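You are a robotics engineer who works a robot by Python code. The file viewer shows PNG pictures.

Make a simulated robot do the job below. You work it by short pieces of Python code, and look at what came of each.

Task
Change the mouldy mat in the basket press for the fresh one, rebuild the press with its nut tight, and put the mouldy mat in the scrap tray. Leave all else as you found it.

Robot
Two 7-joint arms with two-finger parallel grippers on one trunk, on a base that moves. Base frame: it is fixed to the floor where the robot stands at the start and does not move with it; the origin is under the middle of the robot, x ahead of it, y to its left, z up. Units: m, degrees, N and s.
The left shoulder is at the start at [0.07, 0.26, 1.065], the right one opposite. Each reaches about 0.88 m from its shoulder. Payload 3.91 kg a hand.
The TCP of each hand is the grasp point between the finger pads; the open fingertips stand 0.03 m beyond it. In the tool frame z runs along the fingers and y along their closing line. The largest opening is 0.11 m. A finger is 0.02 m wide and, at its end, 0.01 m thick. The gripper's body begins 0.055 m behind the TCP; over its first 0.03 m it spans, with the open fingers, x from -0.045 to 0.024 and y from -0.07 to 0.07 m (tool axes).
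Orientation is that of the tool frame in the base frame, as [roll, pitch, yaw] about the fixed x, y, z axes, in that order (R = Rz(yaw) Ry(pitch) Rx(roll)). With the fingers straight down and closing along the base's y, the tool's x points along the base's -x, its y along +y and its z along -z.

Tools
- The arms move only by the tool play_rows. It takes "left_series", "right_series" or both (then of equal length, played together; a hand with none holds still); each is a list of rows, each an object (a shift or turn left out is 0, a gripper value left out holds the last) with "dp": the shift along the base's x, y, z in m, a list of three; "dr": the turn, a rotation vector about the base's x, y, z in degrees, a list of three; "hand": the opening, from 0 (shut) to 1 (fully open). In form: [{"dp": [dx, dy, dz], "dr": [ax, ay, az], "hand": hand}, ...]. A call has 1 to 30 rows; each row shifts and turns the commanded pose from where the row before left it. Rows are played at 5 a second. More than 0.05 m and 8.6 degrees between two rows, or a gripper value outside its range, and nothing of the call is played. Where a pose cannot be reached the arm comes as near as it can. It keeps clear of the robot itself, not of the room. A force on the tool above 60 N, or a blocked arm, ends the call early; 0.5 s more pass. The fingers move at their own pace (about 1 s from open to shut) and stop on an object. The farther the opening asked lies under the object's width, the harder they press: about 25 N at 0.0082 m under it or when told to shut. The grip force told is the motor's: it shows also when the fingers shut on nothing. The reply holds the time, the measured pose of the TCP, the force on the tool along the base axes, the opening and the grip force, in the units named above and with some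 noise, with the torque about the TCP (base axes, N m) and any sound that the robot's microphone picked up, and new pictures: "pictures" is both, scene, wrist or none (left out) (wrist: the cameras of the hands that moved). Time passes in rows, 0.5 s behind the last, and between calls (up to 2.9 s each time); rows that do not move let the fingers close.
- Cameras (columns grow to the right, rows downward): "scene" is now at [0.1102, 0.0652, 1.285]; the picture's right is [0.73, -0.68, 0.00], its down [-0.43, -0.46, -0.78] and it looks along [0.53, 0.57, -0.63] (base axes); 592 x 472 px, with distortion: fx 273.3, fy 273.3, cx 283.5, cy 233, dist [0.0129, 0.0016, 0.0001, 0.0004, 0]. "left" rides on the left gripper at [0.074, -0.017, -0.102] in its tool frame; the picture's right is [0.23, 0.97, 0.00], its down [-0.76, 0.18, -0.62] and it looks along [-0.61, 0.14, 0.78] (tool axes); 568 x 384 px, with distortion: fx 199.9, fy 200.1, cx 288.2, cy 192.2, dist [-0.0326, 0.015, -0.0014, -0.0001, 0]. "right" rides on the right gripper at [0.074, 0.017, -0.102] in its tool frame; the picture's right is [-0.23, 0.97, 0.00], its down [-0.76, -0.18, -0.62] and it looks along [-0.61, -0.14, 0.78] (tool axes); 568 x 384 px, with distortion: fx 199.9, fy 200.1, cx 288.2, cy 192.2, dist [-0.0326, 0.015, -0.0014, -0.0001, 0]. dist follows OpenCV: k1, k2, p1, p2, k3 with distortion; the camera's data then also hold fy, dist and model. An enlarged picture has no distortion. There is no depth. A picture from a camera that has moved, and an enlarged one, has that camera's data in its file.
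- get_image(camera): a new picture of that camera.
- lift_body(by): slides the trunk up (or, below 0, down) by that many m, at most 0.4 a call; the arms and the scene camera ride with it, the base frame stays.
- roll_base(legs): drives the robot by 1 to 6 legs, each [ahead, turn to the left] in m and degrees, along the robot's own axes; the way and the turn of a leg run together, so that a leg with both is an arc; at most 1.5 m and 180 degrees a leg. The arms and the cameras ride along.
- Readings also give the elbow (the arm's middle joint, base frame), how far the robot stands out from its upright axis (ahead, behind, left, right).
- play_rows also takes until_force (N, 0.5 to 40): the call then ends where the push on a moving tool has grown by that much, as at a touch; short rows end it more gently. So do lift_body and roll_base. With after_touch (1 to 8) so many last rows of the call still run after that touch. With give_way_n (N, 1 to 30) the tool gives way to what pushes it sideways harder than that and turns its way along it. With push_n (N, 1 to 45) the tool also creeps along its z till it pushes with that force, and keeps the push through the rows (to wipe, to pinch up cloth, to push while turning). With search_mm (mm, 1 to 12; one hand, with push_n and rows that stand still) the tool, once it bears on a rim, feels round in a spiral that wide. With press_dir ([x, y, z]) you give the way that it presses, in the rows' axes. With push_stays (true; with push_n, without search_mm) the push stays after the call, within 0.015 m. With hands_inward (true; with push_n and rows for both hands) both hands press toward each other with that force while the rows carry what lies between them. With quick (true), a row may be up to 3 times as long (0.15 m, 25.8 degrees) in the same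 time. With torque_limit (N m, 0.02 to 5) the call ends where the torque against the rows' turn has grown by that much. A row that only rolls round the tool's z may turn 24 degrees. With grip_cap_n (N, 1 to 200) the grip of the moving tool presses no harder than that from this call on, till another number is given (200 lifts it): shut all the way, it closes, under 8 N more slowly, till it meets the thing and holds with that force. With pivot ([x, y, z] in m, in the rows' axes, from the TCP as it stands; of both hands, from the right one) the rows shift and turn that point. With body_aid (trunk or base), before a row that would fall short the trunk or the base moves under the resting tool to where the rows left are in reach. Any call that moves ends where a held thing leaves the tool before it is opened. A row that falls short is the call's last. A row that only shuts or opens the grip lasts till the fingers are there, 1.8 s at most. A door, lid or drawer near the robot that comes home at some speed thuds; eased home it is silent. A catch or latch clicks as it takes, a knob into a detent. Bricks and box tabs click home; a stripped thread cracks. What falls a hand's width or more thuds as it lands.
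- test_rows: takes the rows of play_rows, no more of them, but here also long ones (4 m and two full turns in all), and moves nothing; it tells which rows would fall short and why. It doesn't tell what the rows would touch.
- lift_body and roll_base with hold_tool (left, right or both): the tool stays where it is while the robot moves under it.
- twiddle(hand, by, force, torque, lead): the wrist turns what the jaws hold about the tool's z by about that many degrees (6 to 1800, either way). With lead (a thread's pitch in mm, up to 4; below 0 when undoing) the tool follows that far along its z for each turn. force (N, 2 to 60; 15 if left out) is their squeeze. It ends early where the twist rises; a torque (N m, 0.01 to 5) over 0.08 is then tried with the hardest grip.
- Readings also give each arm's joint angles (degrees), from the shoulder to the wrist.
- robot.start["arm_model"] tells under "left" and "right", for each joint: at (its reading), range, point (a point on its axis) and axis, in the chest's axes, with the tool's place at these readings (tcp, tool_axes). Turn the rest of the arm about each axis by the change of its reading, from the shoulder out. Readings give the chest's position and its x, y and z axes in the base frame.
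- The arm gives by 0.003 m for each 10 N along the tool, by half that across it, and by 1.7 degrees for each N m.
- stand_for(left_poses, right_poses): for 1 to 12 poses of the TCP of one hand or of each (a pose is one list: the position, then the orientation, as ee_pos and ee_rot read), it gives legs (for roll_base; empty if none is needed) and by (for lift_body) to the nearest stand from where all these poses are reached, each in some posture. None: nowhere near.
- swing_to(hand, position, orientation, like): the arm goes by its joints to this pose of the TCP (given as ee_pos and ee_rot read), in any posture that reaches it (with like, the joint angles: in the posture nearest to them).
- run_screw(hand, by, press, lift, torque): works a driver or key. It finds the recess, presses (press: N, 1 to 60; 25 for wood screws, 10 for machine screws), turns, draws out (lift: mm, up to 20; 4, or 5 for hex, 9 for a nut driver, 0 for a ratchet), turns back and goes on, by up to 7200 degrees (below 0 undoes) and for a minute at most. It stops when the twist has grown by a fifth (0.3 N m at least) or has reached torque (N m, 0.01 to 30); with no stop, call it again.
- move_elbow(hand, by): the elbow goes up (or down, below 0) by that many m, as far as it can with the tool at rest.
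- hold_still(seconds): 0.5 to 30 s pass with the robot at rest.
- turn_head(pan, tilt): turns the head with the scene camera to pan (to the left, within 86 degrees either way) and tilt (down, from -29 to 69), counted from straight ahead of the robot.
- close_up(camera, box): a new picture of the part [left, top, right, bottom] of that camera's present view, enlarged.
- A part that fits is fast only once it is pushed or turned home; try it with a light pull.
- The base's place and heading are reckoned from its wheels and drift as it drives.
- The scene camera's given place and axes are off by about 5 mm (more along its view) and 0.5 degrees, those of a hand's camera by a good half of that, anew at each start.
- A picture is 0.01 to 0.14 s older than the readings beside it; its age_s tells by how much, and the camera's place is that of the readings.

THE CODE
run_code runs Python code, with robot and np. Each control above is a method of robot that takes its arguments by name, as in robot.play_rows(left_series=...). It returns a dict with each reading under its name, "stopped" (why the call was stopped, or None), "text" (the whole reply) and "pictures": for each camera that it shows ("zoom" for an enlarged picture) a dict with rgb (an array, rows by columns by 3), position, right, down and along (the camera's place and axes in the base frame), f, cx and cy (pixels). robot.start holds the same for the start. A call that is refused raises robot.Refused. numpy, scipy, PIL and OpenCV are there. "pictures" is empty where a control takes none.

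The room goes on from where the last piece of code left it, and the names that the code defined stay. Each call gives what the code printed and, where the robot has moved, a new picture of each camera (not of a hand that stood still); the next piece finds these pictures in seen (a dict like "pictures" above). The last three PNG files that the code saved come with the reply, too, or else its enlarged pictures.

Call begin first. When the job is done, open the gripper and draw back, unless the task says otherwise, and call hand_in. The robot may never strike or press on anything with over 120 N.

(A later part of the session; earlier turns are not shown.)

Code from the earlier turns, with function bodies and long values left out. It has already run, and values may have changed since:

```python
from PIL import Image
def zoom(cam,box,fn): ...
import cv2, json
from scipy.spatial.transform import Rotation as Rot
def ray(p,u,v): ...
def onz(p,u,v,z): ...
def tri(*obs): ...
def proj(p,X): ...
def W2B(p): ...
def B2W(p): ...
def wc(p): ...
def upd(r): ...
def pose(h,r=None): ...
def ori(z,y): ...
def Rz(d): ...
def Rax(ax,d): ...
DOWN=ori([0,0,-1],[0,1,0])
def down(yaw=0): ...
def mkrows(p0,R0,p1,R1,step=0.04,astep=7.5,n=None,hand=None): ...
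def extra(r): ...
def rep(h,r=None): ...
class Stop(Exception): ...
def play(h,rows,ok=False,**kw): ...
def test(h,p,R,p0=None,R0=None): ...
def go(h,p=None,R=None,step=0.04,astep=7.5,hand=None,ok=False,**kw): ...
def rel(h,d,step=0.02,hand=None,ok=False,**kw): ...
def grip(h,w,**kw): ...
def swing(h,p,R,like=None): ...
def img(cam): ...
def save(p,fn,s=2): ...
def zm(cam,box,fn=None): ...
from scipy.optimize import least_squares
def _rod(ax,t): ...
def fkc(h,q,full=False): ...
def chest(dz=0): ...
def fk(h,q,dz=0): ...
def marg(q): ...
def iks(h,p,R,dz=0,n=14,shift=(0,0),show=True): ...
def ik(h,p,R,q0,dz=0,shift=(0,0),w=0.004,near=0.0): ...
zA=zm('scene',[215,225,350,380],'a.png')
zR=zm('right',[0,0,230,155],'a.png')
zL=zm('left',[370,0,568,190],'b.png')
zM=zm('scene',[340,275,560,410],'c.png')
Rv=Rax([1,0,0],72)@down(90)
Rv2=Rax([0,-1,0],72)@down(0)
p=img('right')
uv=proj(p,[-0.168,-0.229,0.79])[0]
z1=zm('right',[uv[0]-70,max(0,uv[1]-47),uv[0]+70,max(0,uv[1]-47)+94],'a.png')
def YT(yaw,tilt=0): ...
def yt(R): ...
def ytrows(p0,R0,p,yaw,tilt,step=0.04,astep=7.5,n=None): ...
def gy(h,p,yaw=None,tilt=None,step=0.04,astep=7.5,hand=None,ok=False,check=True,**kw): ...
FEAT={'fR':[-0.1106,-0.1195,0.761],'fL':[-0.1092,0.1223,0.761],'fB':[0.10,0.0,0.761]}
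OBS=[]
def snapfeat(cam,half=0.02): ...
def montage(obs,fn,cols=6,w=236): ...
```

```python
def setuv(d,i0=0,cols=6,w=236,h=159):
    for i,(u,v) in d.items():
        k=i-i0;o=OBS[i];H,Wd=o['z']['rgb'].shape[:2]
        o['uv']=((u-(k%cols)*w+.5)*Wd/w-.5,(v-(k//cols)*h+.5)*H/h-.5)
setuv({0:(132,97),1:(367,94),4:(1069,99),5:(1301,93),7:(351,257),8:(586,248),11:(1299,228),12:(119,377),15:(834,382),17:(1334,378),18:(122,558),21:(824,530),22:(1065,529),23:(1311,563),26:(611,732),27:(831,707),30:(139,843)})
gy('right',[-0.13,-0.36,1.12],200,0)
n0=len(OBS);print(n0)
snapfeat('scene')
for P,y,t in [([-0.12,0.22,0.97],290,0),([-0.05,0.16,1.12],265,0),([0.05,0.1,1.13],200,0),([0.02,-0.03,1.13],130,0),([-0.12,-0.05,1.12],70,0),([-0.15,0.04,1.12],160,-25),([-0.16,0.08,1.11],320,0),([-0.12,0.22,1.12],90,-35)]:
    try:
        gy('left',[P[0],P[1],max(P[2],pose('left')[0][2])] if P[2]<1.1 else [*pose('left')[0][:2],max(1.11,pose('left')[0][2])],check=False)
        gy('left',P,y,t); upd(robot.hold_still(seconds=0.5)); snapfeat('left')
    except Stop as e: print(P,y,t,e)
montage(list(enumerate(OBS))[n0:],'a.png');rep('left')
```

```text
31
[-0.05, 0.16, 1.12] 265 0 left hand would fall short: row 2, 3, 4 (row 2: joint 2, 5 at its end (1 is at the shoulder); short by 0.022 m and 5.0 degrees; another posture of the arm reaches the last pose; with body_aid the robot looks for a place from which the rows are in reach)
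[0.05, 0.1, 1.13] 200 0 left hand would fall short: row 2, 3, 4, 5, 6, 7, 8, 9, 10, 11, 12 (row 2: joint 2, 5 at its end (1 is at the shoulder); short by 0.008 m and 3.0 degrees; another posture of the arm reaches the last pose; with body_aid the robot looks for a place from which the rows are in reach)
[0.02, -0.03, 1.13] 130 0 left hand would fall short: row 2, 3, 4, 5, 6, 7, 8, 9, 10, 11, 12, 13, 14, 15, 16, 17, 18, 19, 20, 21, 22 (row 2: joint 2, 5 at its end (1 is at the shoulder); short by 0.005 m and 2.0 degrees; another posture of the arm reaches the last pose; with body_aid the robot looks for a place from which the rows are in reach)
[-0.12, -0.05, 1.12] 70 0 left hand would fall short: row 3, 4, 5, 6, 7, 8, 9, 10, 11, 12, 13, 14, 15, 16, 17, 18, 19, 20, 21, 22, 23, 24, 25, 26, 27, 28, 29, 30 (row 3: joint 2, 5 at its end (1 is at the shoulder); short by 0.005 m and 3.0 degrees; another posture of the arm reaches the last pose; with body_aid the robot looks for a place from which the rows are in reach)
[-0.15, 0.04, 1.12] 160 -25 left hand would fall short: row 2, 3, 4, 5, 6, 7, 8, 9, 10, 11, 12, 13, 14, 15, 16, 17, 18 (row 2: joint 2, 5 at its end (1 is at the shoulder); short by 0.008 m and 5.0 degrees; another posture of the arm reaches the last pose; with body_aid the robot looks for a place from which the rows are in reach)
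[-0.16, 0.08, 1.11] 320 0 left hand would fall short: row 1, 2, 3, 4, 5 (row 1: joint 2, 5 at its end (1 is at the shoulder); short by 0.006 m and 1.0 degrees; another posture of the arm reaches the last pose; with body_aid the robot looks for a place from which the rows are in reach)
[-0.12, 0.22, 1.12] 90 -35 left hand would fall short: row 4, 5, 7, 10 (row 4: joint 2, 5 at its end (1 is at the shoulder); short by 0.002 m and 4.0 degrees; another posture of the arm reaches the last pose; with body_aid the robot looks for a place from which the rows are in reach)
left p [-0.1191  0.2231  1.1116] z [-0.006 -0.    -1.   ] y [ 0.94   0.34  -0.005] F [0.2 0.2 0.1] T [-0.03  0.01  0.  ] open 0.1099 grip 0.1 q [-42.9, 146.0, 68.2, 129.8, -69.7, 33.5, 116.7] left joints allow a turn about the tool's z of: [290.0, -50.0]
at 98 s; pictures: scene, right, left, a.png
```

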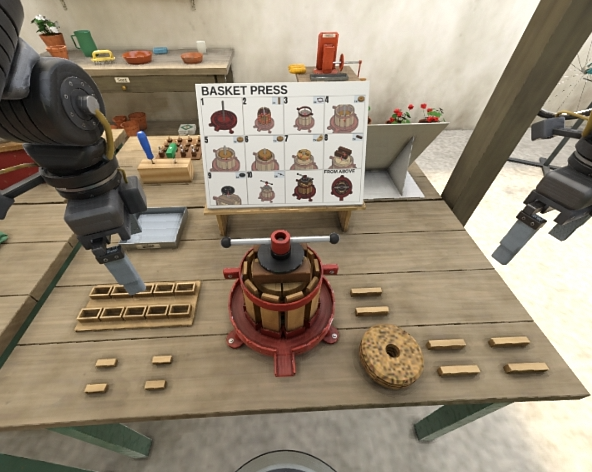

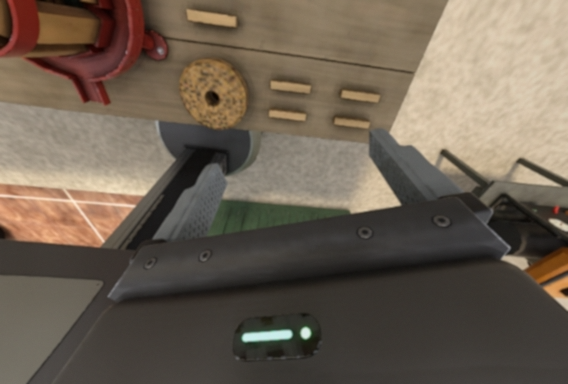

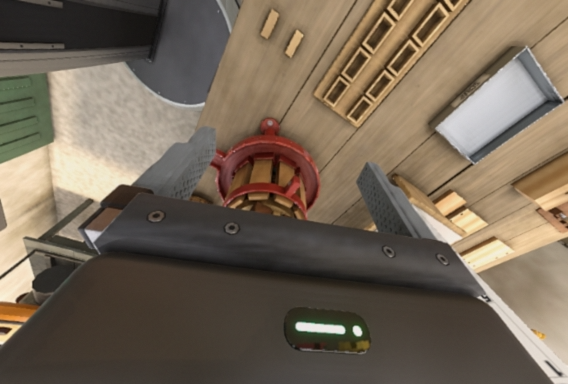

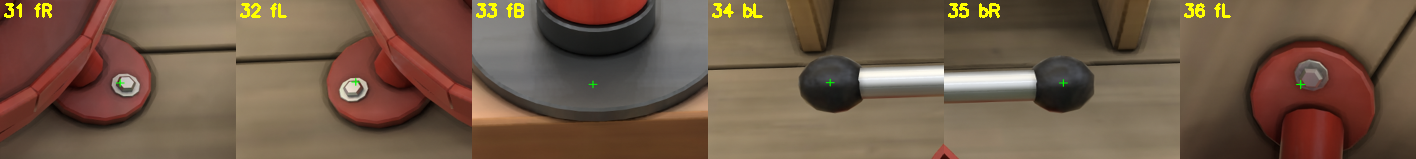

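```python
setuv({31:(125,84),32:(353,89),34:(831,83),35:(1063,83),36:(1311,75)},31)
gy('left',[-0.03,0.3,1.12],190,0)
s=iks('left',[-0.02,0.28,1.12],down(180))
s=[q for q in s if q[0]>90 and q[2]<0]
r=swing('left',[-0.02,0.28,1.12],down(180),like=s[0]);rep('left')
n0=len(OBS)
for P,y,t in [([-0.05,0.16,1.12],265,0),([0.05,0.1,1.13],200,0),([0.02,-0.03,1.13],130,0),([-0.10,-0.05,1.12],70,0),([-0.13,0.04,1.12],160,-25),([-0.14,0.08,1.11],320,0),([-0.1,0.22,1.12],90,-35)]:
    try:
        gy('left',P,y,t); upd(robot.hold_still(seconds=0.5)); snapfeat('left')
    except Stop as e: print(P,y,t,e)
montage(list(enumerate(OBS))[n0:],'a.png');rep('left')
```

```text
[ 138.   32. -128.  107.  -70.   35.  -20.] marg 14 elbow [-0.2   0.45  1.42]
   [144. -22. 139. 109.  52.  39.  14.] marg 1 elbow [-0.22  0.14  1.46]
   [-43. 146.  55. 107. -73.  34. -21.] marg 1 elbow [-0.2   0.45  1.41]
Traceback (most recent call last):
  File "code20", line 6, in <module>
    r=swing('left',[-0.02,0.28,1.12],down(180),like=s[0]);rep('left')
  File "code10", line 63, in swing
    return upd(robot.swing_to(hand=h,position=W2B(p).tolist(),orientation=Rot.from_matrix(RW@R).as_euler('xyz',degrees=True).tolist(),**kw))
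               ~~~~~~~~~~~~~~^^^^^^^^^^^^^^^^^^^^^^^^^^^^^^^^^^^^^^^^^^^^^^^^^^^^^^^^^^^^^^^^^^^^^^^^^^^^^^^^^^^^^^^^^^^^^^^^^^^^^^^^^^^^^^
Refused: it found no way there; nothing moved
at 102 s; pictures: scene, left
```

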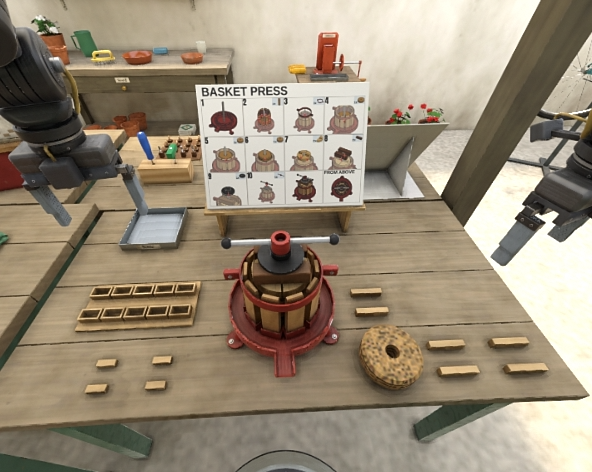

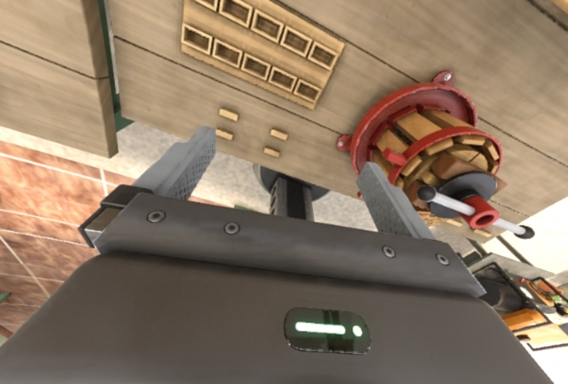

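```python
rep('left')
for P in([-0.18,0.6,1.02],[-0.2,0.68,1.02],[-0.15,0.62,0.98]):
    print(P);iks('left',P,down(180),n=20)
```

```text
left p [-0.0283  0.299   1.1192] z [-0.008 -0.007 -1.   ] y [ 0.17  -0.985  0.005] F [-0.   0.2 -0.3] T [ 0.02 -0.02  0.01] open 0.1099 grip 0.0 q [-41.3, 144.0, 52.7, 109.3, -72.5, 34.3, -11.8] left joints allow a turn about the tool's z of: [160.0, -180.0]
[-0.18, 0.6, 1.02]
   [127.  14. 104. 114.  54.  23. -39.] marg 30 elbow [-0.15  0.38  1.39]
   [ -0. 124. -21. 114. -57.  23. -63.] marg 23 elbow [-0.4   0.59  1.39]
[-0.2, 0.68, 1.02]
   [129.  26. 102. 101.  53.  28. -40.] marg 31 elbow [-0.18  0.45  1.39]
   [  2. 124. -32. 101. -55.  28. -78.] marg 23 elbow [-0.41  0.6   1.38]
[-0.15, 0.62, 0.98]
   [121.  18. 109. 106.  55.  21. -33.] marg 29 elbow [-0.13  0.4   1.36]
   [-12. 120. -16. 106. -54.  21. -66.] marg 27 elbow [-0.36  0.6   1.36]
at 102 s; pictures: none, as the robot has not moved
```

```python
for P in([-0.18,0.6,1.02],[-0.25,0.62,1.0],[-0.15,0.5,1.0]):
    print(P);iks('left',P,down(180),dz=0.22,n=24)
print('two-hand poses')
for dz in (0,0.1):
  for z in (0.83,1.06):
    print(dz,z)
    iks('right',[-0.042,-0.088,z],YT(270,-55),dz=dz,n=16);print('  -')
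    iks('left',[-0.042,0.088,z],YT(90,-55),dz=dz,n=16)
```

```text
[-0.18, 0.6, 1.02]
   [ 93.  21. 120. 103.  60.  -4. -30.] marg 24 elbow [-0.09  0.42  1.41]
   [-44. 105.  -1. 105. -43.   0. -66.] marg 22 elbow [-0.34  0.63  1.46]
   [ 59.  87. -84. 103. -66.  -6. -74.] marg 18 elbow [-0.39  0.65  1.38]
[-0.25, 0.62, 1.0]
   [  3.  98. -48. 108. -44.  -5. -76.] marg 36 elbow [-0.41  0.65  1.44]
   [-18. 102. -35. 108. -37.  -3. -73.] marg 36 elbow [-0.39  0.65  1.46]
   [ 90.  29. 122. 106.  59.  -9. -41.] marg 25 elbow [-0.12  0.47  1.39]
   [-50.  76.  32. 105. -73. -13. -84.] marg 11 elbow [-0.47  0.65  1.34]
[-0.15, 0.5, 1.0]
   [ 89.   5. 122. 112.  61. -12. -21.] marg 23 elbow [-0.07  0.31  1.38]
   [  75.   76. -103.  111.  -65.  -13.  -55.] marg 19 elbow [-0.32  0.63  1.37]
   [-63. 124.   6. 114. -28.  -6. -45.] marg 3 elbow [-0.23  0.58  1.47]
two-hand poses
0 0.83
   [  66.   40.  -92.   99.  -32.   14. -129.] marg 43 elbow [-0.19 -0.48  1.06]
  -
   [  62.   43.  -88.  103.  -32.    8. -126.] marg 41 elbow [-0.17  0.5   1.05]
0 1.06
   [  89.   44.  -82.  114.  -44.   20. -102.] marg 30 elbow [-0.19 -0.5   1.18]
   [-61. 143.  47. 115.  -2.  23. -92.] marg 4 elbow [-0.19 -0.47  1.32]
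  -
   [ 87.  47. -79. 118. -44.  15. -97.] marg 26 elbow [-0.15  0.52  1.18]
   [-59. 141.  45. 119.  -2.  17. -90.] marg 6 elbow [-0.16  0.48  1.33]
0.1 0.83
   [  61.   34. -102.   85.  -21.   20. -135.] marg 37 elbow [-0.19 -0.44  1.12]
   [ 78. -11. 146.  72.  83. -12. -76.] marg 1 elbow [-0.11 -0.21  1.18]
  -
   [  58.   37.  -99.   89.  -19.   14. -134.] marg 38 elbow [-0.17  0.47  1.11]
0.1 1.06
   [  76.   43.  -83.  110.  -42.   15. -114.] marg 34 elbow [-0.19 -0.5   1.22]
  -
   [  73.   46.  -79.  115.  -42.    9. -110.] marg 29 elbow [-0.16  0.51  1.21]
at 102 s; pictures: none, as the robot has not moved
```

```python
upd(robot.lift_body(by=0.22))
gy('left',[-0.2,0.62,1.04],180,0);rep('left')
swing('left',[-0.18,0.58,1.03],down(180),like=[62,85,-88,105,-66,-6,-70]);rep('left')
gy('left',[-0.1,0.35,1.08],180,0);rep('left')
gy('left',[-0.05,0.3,1.32],180,0);rep('left')
upd(robot.lift_body(by=-0.17));rep('left');rep('right');print(chest())
```

```text
left p [-0.1993  0.6224  1.0419] z [ 0.002 -0.    -1.   ] y [-0.003 -1.    -0.   ] F [ 0.6 -0.6  0. ] T [-0.02  0.02 -0.01] open 0.1099 grip 0.1 q [-37.5, 82.9, 24.0, 102.2, -77.6, -8.4, -80.1] left joints allow a turn about the tool's z of: [90.0, -250.0]
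left p [-0.1803  0.581   1.029 ] z [-0.002 -0.005 -1.   ] y [-0.002 -1.     0.005] F [ 0.2  0.2 -0.2] T [ 0.02 -0.02 -0.04] open 0.1099 grip 0.1 q [39.3, 86.8, -61.4, 106.5, -69.5, -8.2, -70.2]
left p [-0.0996  0.3467  1.0815] z [-0.002  0.01  -1.   ] y [-0.   -1.   -0.01] F [ 0.3 -0.5  0.5] T [-0.01  0.03 -0.02] open 0.1099 grip 0.1 q [86.6, 55.2, -100.0, 123.0, -80.7, -8.6, -20.3] left joints allow a turn about the tool's z of: [150.0, -190.0]
left p [-0.0499  0.3003  1.3185] z [ 0.003 -0.007 -1.   ] y [-0.002 -1.     0.007] F [ 0.2 -0.6  0.4] T [-0.05  0.02  0.02] open 0.1099 grip 0.1 q [135.4, 40.1, -122.5, 116.2, -74.0, 29.4, -17.0] left joints allow a turn about the tool's z of: [150.0, -190.0]
left p [-0.0514  0.3002  1.1504] z [ 0.005 -0.007 -1.   ] y [-0.002 -1.     0.007] F [-0.2  0.3 -0.3] T [ 0.02 -0.02  0.03] open 0.1099 grip 0.1 q [135.4, 40.1, -122.6, 116.3, -73.9, 29.4, -17.0]
right p [-0.1312 -0.3591  1.1695] z [-0.007 -0.002 -1.   ] y [ 0.342 -0.94   0.   ] F [-0.9 -0.9  0.1] T [-0.03 -0.04 -0.04] open 0.1101 grip 0.1 q [148.4, 47.2, -132.7, 123.8, -74.2, 32.8, -45.9]
(array([-0.5265,  0.0165,  1.2388]), array([[ 0.999 ,  0.0442, -0.0003],
       [-0.0442,  0.999 ,  0.0001],
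       [ 0.0003, -0.0001,  1.    ]]))
at 118 s; pictures: scene, right, left
```

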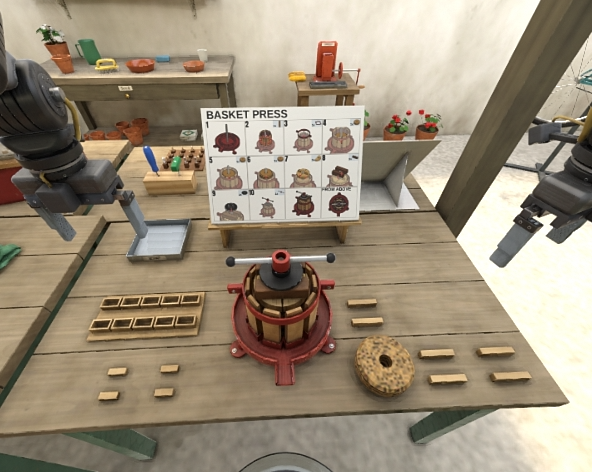

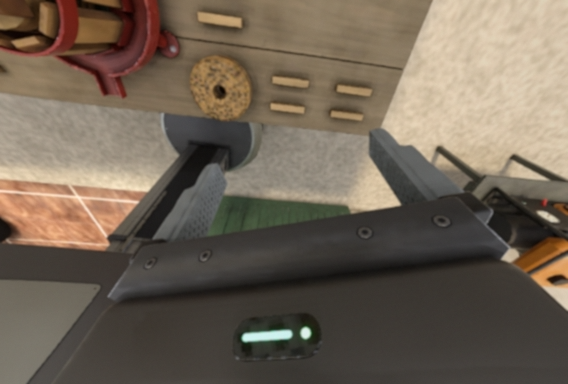

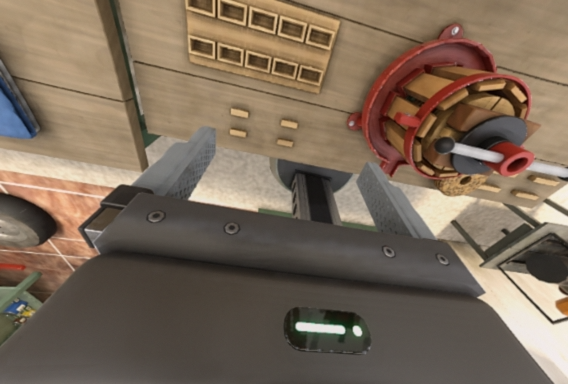

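```python
n0=len(OBS)
snapfeat('scene')
for P,y,t in [([-0.05,0.16,1.12],265,0),([0.05,0.1,1.13],200,0),([0.02,-0.03,1.13],130,0),([-0.10,-0.05,1.12],70,0),([-0.13,0.04,1.12],160,-25),([-0.14,0.08,1.11],320,0),([-0.1,0.22,1.12],90,-35)]:
    try:
        gy('left',P,y,t); upd(robot.hold_still(seconds=0.5)); snapfeat('left')
    except Stop as e: print(P,y,t,e)
gy('left',[-0.08,0.36,1.12],170,0)
montage(list(enumerate(OBS))[n0:],'a.png');rep('left')
```

```text
[-0.1, 0.22, 1.12] 90 -35 left hand would fall short: row 20, 21, 22, 23, 24, 25, 26 (row 20: joint 3, 4 at its end (1 is at the shoulder); short by 0.004 m and 5.0 degrees; another posture of the arm reaches the last pose; with body_aid the robot looks for a place from which the rows are in reach)
left p [-0.0792  0.3603  1.1196] z [-0.001  0.005 -1.   ] y [-0.181 -0.984 -0.005] F [ 0.  -0.2  0.3] T [ 0.02 -0.01  0.01] open 0.1099 grip 0.0 q [140.0, 48.4, -131.7, 122.8, -72.5, 25.3, -31.4] left joints allow a turn about the tool's z of: [140.0, -200.0]
at 143 s; pictures: scene, left, a.png
```

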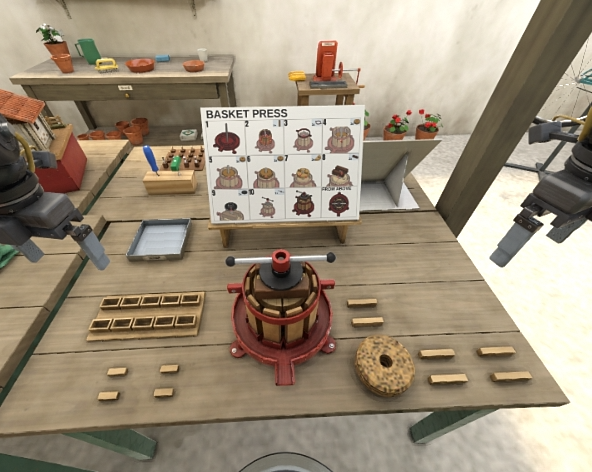

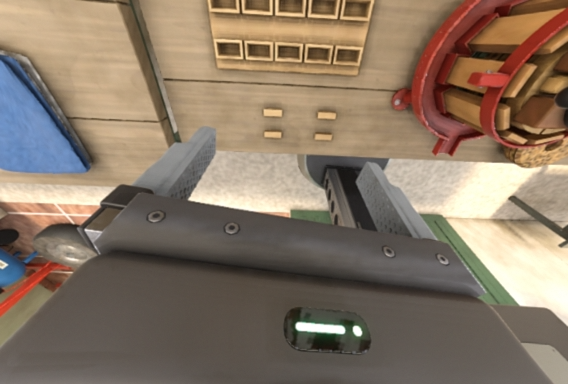

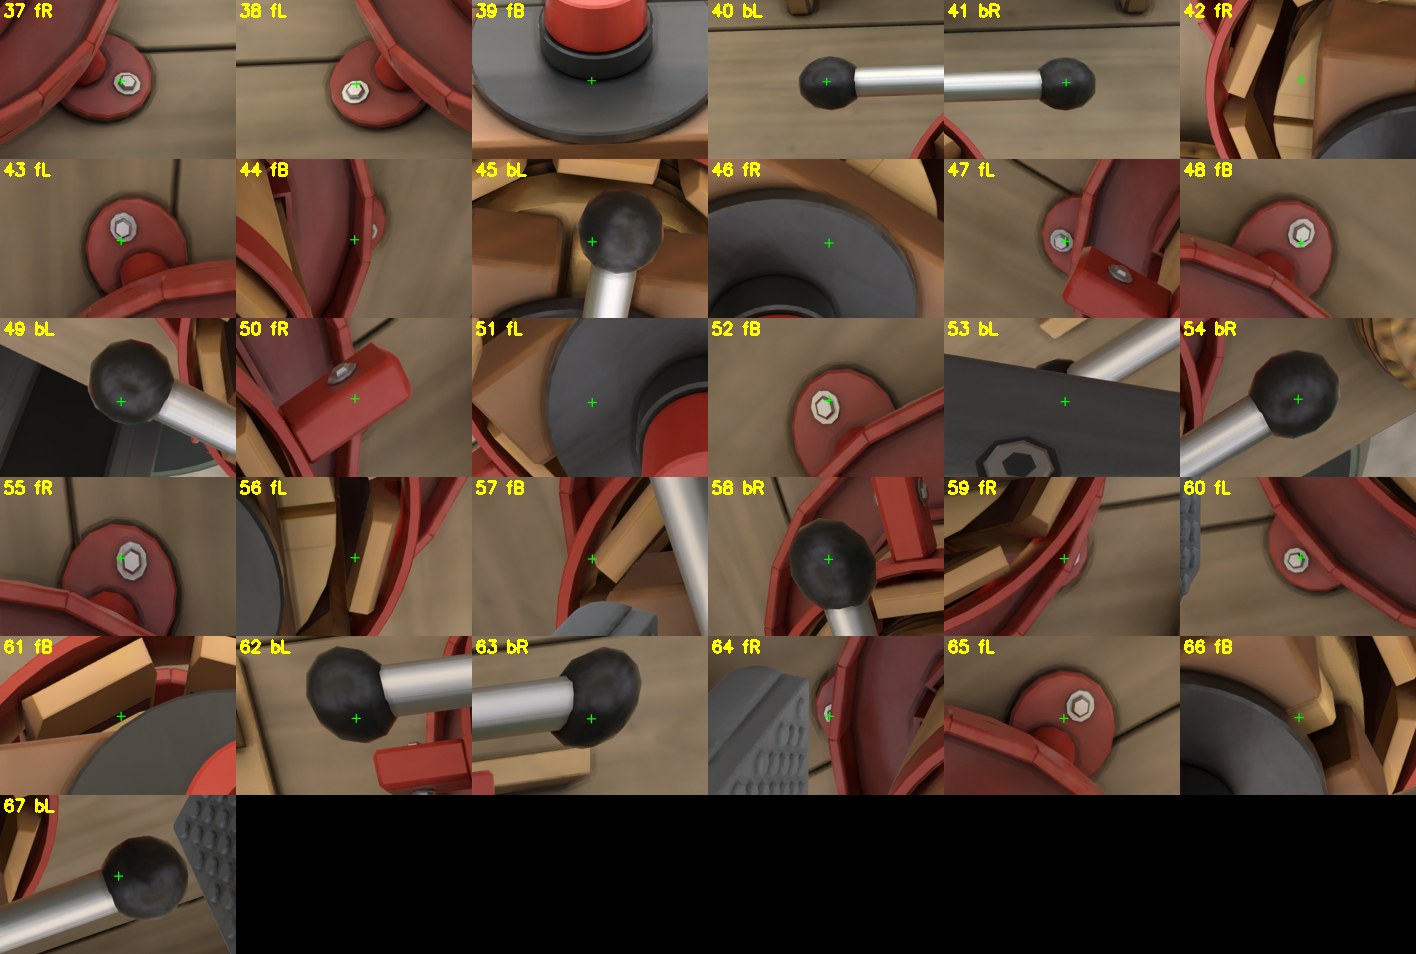

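```python
setuv({37:(127,82),38:(355,91),40:(829,83),41:(1066,83),43:(123,228),45:(621,232),47:(1060,241),48:(1301,233),49:(131,381),52:(825,407),54:(1294,394),55:(132,561),58:(832,564),60:(1296,560),62:(355,694),63:(595,697),65:(1080,706),67:(145,878)},37)
CAL={c:np.zeros(6) for c in('left','right','scene')}
def corr(p,c,x=None):
    x=CAL[c] if x is None else x
    M=np.stack([p['right'],p['down'],p['along']],1)
    u,_,vt=np.linalg.svd(M);M=u@vt
    q=dict(p);q['position']=p['position']+M@x[:3];M2=M@Rot.from_rotvec(x[3:]).as_matrix()
    q['right'],q['down'],q['along']=M2.T;return q
names=list(FEAT);use=[o for o in OBS if o.get('uv') is not None]
def res(x,prior=True):
    out=[]
    for o in use:
        ci=('left','right','scene').index(o['cam']);X=x[18+3*names.index(o['k']):][:3]
        q=corr(o['z'],o['cam'],x[6*ci:6*ci+6]);oo,w=ray(q,*o['uv']);d=X-oo
        e=d-w*(d@w);out+=list(e/0.0005)
    if prior:
        for ci in range(3): out+=list(x[6*ci:6*ci+3]/(0.003 if ci<2 else .005))+list(x[6*ci+3:6*ci+6]/np.radians(.3 if ci<2 else .5))
    return np.array(out)
x0=np.r_[np.zeros(18),np.concatenate([FEAT[k] for k in names])]
s=least_squares(res,x0,loss='soft_l1',x_scale=0.001)
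for i,c in enumerate(('left','right','scene')): CAL[c]=s.x[6*i:6*i+6];print(c,CAL[c][:3]*1000,np.degrees(CAL[c][3:]))
for i,k in enumerate(names): FEAT[k]=s.x[18+3*i:21+3*i];print(k,FEAT[k])
e=np.linalg.norm(res(s.x,False).reshape(-1,3),axis=1)*0.5;print([(o['cam'][0],o['k'],round(x,1)) for o,x in zip(use,e)])
print('feet centre',(FEAT['fR']+FEAT['fL']+FEAT['fB'])/3,'ball centre',(FEAT['bR']+FEAT['bL'])/2,FEAT['bL']-FEAT['bR'],FEAT['fL']-FEAT['fR'])
```

```text
left [-3.0193  1.8663  2.3346] [ 0.0611 -0.0483  0.0339]
right [-1.8953  1.3732  4.2555] [ 0.2703 -0.1338  0.0396]
scene [-1.759  -4.1154  4.9019] [-0.1723 -0.1577  0.21  ]
fR [-0.1107 -0.1158  0.7681]
fL [-0.1108  0.1262  0.7666]
fB [0.099  0.0059 0.7681]
bL [-0.0404  0.105   1.0252]
bR [-0.0409 -0.0946  1.0262]
[('r', 'fR', np.float64(1.4)), ('r', 'fR', np.float64(1.7)), ('r', 'bR', np.float64(0.5)), ('r', 'fR', np.float64(0.5)), ('r', 'fB', np.float64(0.9)), ('r', 'bR', np.float64(0.6)), ('r', 'fB', np.float64(0.3)), ('r', 'bL', np.float64(0.4)), ('r', 'fL', np.float64(0.2)), ('r', 'bL', np.float64(0.7)), ('r', 'fR', np.float64(0.6)), ('r', 'bL', np.float64(0.5)), ('r', 'bR', np.float64(0.8)), ('r', 'fR', np.float64(0.6)), ('r', 'bR', np.float64(0.4)), ('r', 'fR', np.float64(0.3)), ('r', 'bR', np.float64(0.3)), ('s', 'fR', np.float64(0.4)), ('s', 'fL', np.float64(0.2)), ('s', 'bL', np.float64(0.3)), ('s', 'bR', np.float64(0.3)), ('l', 'fL', np.float64(0.8)), ('s', 'fR', np.float64(0.1)), ('s', 'fL', np.float64(0.2)), ('s', 'bL', np.float64(0.2)), ('s', 'bR', np.float64(0.2)), ('l', 'fL', np.float64(0.3)), ('l', 'bL', np.float64(0.5)), ('l', 'fL', np.float64(0.4)), ('l', 'fB', np.float64(0.2)), ('l', 'bL', np.float64(0.2)), ('l', 'fB', np.float64(0.4)), ('l', 'bR', np.float64(0.7)), ('l', 'fR', np.float64(0.6)),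 ('l', 'bR', np.float64(1.2)), ('l', 'fL', np.float64(0.6)), ('l', 'bL', np.float64(0.5)), ('l', 'bR', np.float64(0.0)), ('l', 'fL', np.float64(0.6)), ('l', 'bL', np.float64(0.2))]
feet centre [-0.0408  0.0054  0.7676] ball centre [-0.0406  0.0052  1.0257] [ 0.0005  0.1996 -0.001 ] [-0.0001  0.242  -0.0015]
at 143 s; pictures: none, as the robot has not moved
```

```python
O=W2B([-0.0407,0.0053,0])
for k in FEAT: FEAT[k]=FEAT[k]-[-0.0407,0.0053,0]
def img(cam): return corr(wc(robot.get_image(camera=cam)['pictures'][cam]),cam)
_zm=zm
def zm(cam,box,fn=None): return corr(_zm(cam,box,fn),cam)
def look(cam,X,half,fn=None):
    p=img(cam);d=np.array(X)-p['position'];u,v=proj(p,X)[0];H,Wd=p['rgb'].shape[:2]
    s=min(max(16,half*p['f']/(d@p['along'])),H/2-1);sw=s*Wd/H
    x0=np.clip(u-sw,0,Wd-2*sw-1);y0=np.clip(v-s,0,H-2*s-1)
    return zm(cam,[x0,y0,x0+2*sw,y0+2*s],fn)
def circ(c,r,n=72,a0=0,a1=360):
    t=np.radians(np.linspace(a0,a1,n));return np.array(c)+np.stack([r*np.cos(t),r*np.sin(t),0*t],1)
def overlay(p,curves,fn,col=(0,255,0)):
    im=p['rgb'].copy()
    for c in curves:
        uv=proj(p,c)
        if len(uv)==1: cv2.drawMarker(im,tuple(int(round(x)) for x in uv[0]),col,cv2.MARKER_CROSS,14,1)
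        else: cv2.polylines(im,[np.round(uv*16).astype(np.int32)],False,col,1,cv2.LINE_AA,4)
    Image.fromarray(im).save(fn)
def onplane(p,u,v,n,d):
    o,w=ray(p,u,v);n=np.array(n,float);return o+w*(d-o@n)/(w@n)
gy('right',[-0.13,-0.3,1.10],120,30)
gy('right',[-0.10,-0.20,1.03],65,75);rep('right')
zR=look('right',[0,0,0.93],0.125,'a.png')
zS=look('scene',[0,0,0.95],0.10,'b.png')
```

```text
right p [-0.1002 -0.2008  1.0298] z [ 0.408  0.875 -0.26 ] y [-0.906  0.422 -0.002] F [ 0.1 -0.1 -0.2] T [-0.01  0.01  0.01] open 0.1101 grip 0.1 q [84.9, 73.7, -123.9, 136.7, 9.2, 2.5, 59.8] right joints allow a turn about the tool's z of: [110.0, -230.0]
at 148 s; pictures: scene, right, a.png, b.png
```

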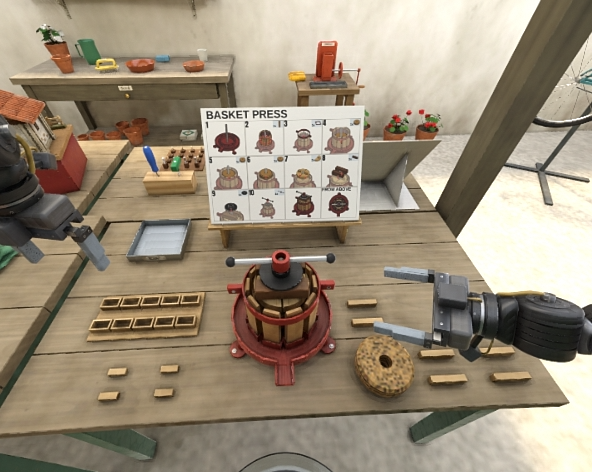

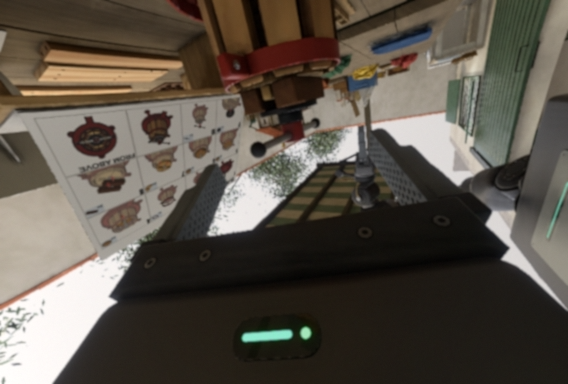

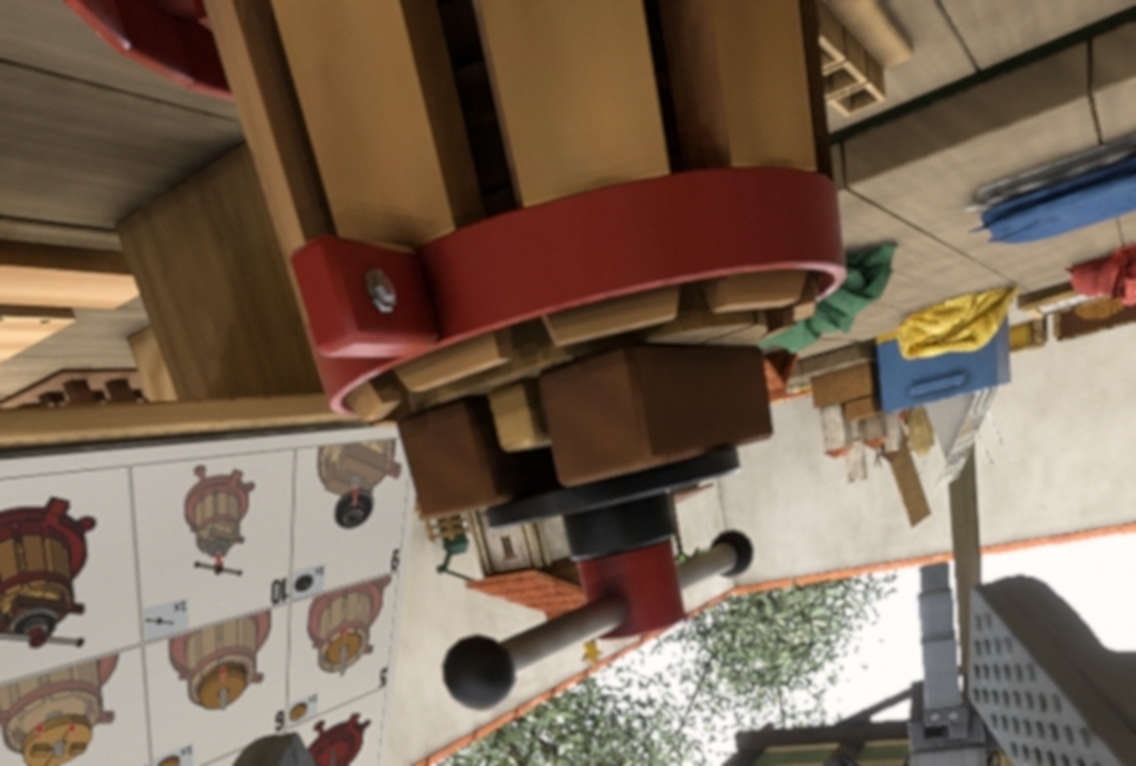

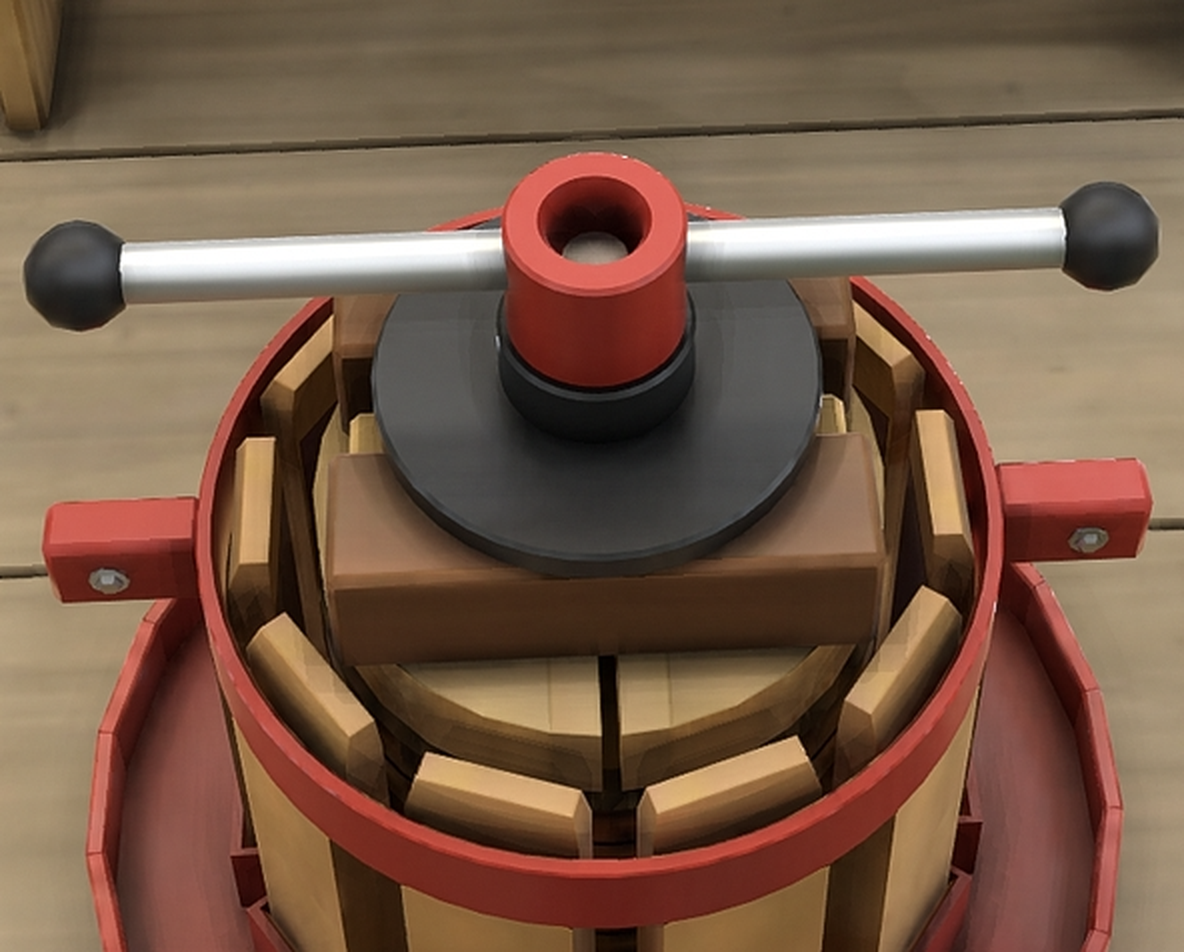

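```python
def rz(p,u,v):
    o,w=ray(p,u,v);t=-(o[:2]@w[:2])/(w[:2]@w[:2]);x=o+t*w;return round(float(np.hypot(*x[:2])),4),round(float(x[2]),4)
for n,uv in dict(nut_top=(683,621),nut_bot=(671,541),boss_top=(676,535),boss_bot=(672,492),disc_top=(738,467),disc_bot=(737,447),disc_l=(487,509),disc_l2=(490,525),hoop_top=(846,272),hoop_bot=(834,185),hoopl=(330,405)).items(): print(n,rz(zR,*uv))
print('ball',tri((zR,479,671),(zS,1109,235)))
print('block top fr',tri((zR,651,463),(zS,880,553)))
print('block top fl',tri((zR,772,434),(zS,333,573)))
print('block bot fr',tri((zR,632,346),(zS,873,640)))
print('block top br',tri((zR,557,484),(zS,866,435)))
print('ear bolt',tri((zR,381,291),(zS,1089,540)))
print('ear corner',tri((zR,327,355),(zS,1150,497)))
print('stave top corner',tri((zR,556,343),(zS,958,610)))
print('nut top centre',rz(zS,594,216),onplane(zS,594,216,[1,0,0],0),onplane(zS,505,220,[1,0,0],0),onplane(zS,686,216,[1,0,0],0),onplane(zS,538,218,[1,0,0],0),onplane(zS,651,216,[1,0,0],0))
print('spindle top',onplane(zS,594,255,[1,0,0],0))
print('earL',onz(zS,44,541,.94),onz(zS,48,504,.94),onz(zS,195,498,.94),onz(zS,1143,459,.94),onz(zS,1151,497,.94))
```

```text
nut_top (0.0167, 1.0386)
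nut_bot (0.0178, 1.0099)
boss_top (0.02, 1.0083)
boss_bot (0.0213, 0.994)
disc_top (0.0452, 0.991)
disc_bot (0.0459, 0.9848)
disc_l (0.0439, 0.985)
disc_l2 (0.0443, 0.9903)
hoop_top (0.0866, 0.9444)
hoop_bot (0.0858, 0.9218)
hoopl (0.085, 0.9441)
ball (array([-0.0009, -0.0998,  1.0267]), [0.0004, 0.0004])
block top fr (array([-0.0433, -0.0532,  0.9843]), [0.0004, 0.0004])
block top fl (array([-0.0426,  0.0528,  0.9834]), [0.0008, 0.0008])
block bot fr (array([-0.0445, -0.0535,  0.9551]), [0.0002, 0.0002])
block top br (array([-0.0132, -0.0542,  0.9829]), [0.0008, 0.0008])
ear bolt (array([-0.0089, -0.1054,  0.9344]), [0.0004, 0.0004])
ear corner (array([-0.0026, -0.1196,  0.9443]), [0.0029, 0.0029])
stave top corner (array([-0.0342, -0.0727,  0.9509]), [0.0012, 0.0012])
nut top centre (0.0001, 1.0377) [ 0.     -0.0001  1.0377] [0.     0.0169 1.0375] [ 0.     -0.0177  1.0366] [0.     0.0106 1.0377] [ 0.    -0.011  1.037]
spindle top [0.     0.     1.0259]
earL [-0.0027  0.1186  0.94  ] [0.0067 0.1187 0.94  ] [0.0068 0.0871 0.94  ] [ 0.0071 -0.1191  0.94  ] [-0.0028 -0.1191  0.94  ]
at 148 s; pictures: none, as the robot has not moved
```

```python
gy('right',[-0.10,-0.25,1.06],90,30)
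gy('right',[-0.18,-0.235,0.93],180,-10);rep('right')
z1=look('right',[-0.128,-0.233,0.81],0.08,'a.png');print(z1['position'])
z2=look('scene',[-0.128,-0.233,0.80],0.08,'b.png')
z3=look('scene',[0.0,0.33,0.77],0.17,'c.png')
```

```text
Traceback (most recent call last):
  File "code28", line 3, in <module>
    gy('right',[-0.18,-0.235,0.93],180,-10);rep('right')
    ~~^^^^^^^^^^^^^^^^^^^^^^^^^^^^^^^^^^^^^
  File "code18", line 22, in gy
    if 'every row is in reach' not in t['text']: raise Stop(t['text'])
                                                 ^^^^^^^^^^^^^^^^^^^^^
Stop: right hand would fall short: row 11, 12, 13, 14 (row 11: joint 3, 4 at its end (1 is at the shoulder); short by 0.006 m and 4.0 degrees; the last pose is in reach with the trunk moved by 0.1 m; with body_aid the robot looks for a place from which the rows are in reach)
at 150 s; pictures: scene, right
```

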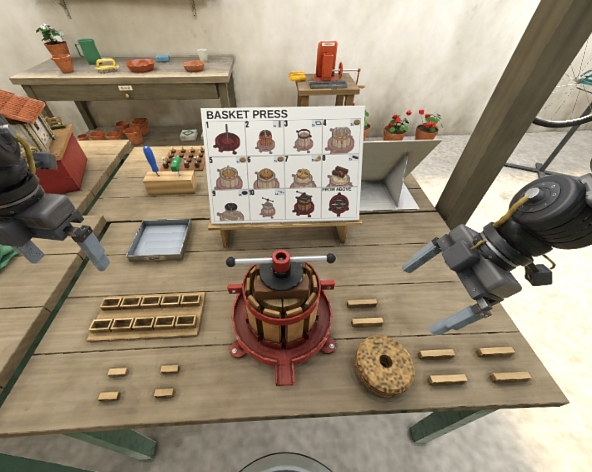

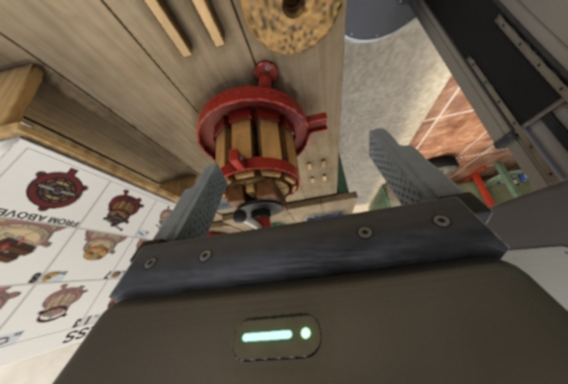

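```python
gy('right',[-0.128,-0.30,0.93],270,-10);rep('right')
z1=look('right',[-0.128,-0.233,0.81],0.08,'a.png');print(z1['position'])
z2=look('scene',[-0.128,-0.233,0.80],0.08,'b.png')
z3=look('scene',[0.0,0.33,0.77],0.17,'c.png')
```

```text
right p [-0.1286 -0.3003  0.9296] z [-0.001  0.177 -0.984] y [ 1.     0.005 -0.   ] F [ 1.1  0.4 -0.2] T [ 0.02 -0.01  0.  ] open 0.1101 grip 0.0 q [103.8, 53.8, -123.6, 133.7, -58.2, -6.0, -108.5] right joints allow a turn about the tool's z of: [280.0, -60.0]
[-0.1146 -0.249   1.0412]
at 156 s; pictures: scene, right, a.png, b.png, c.png
```

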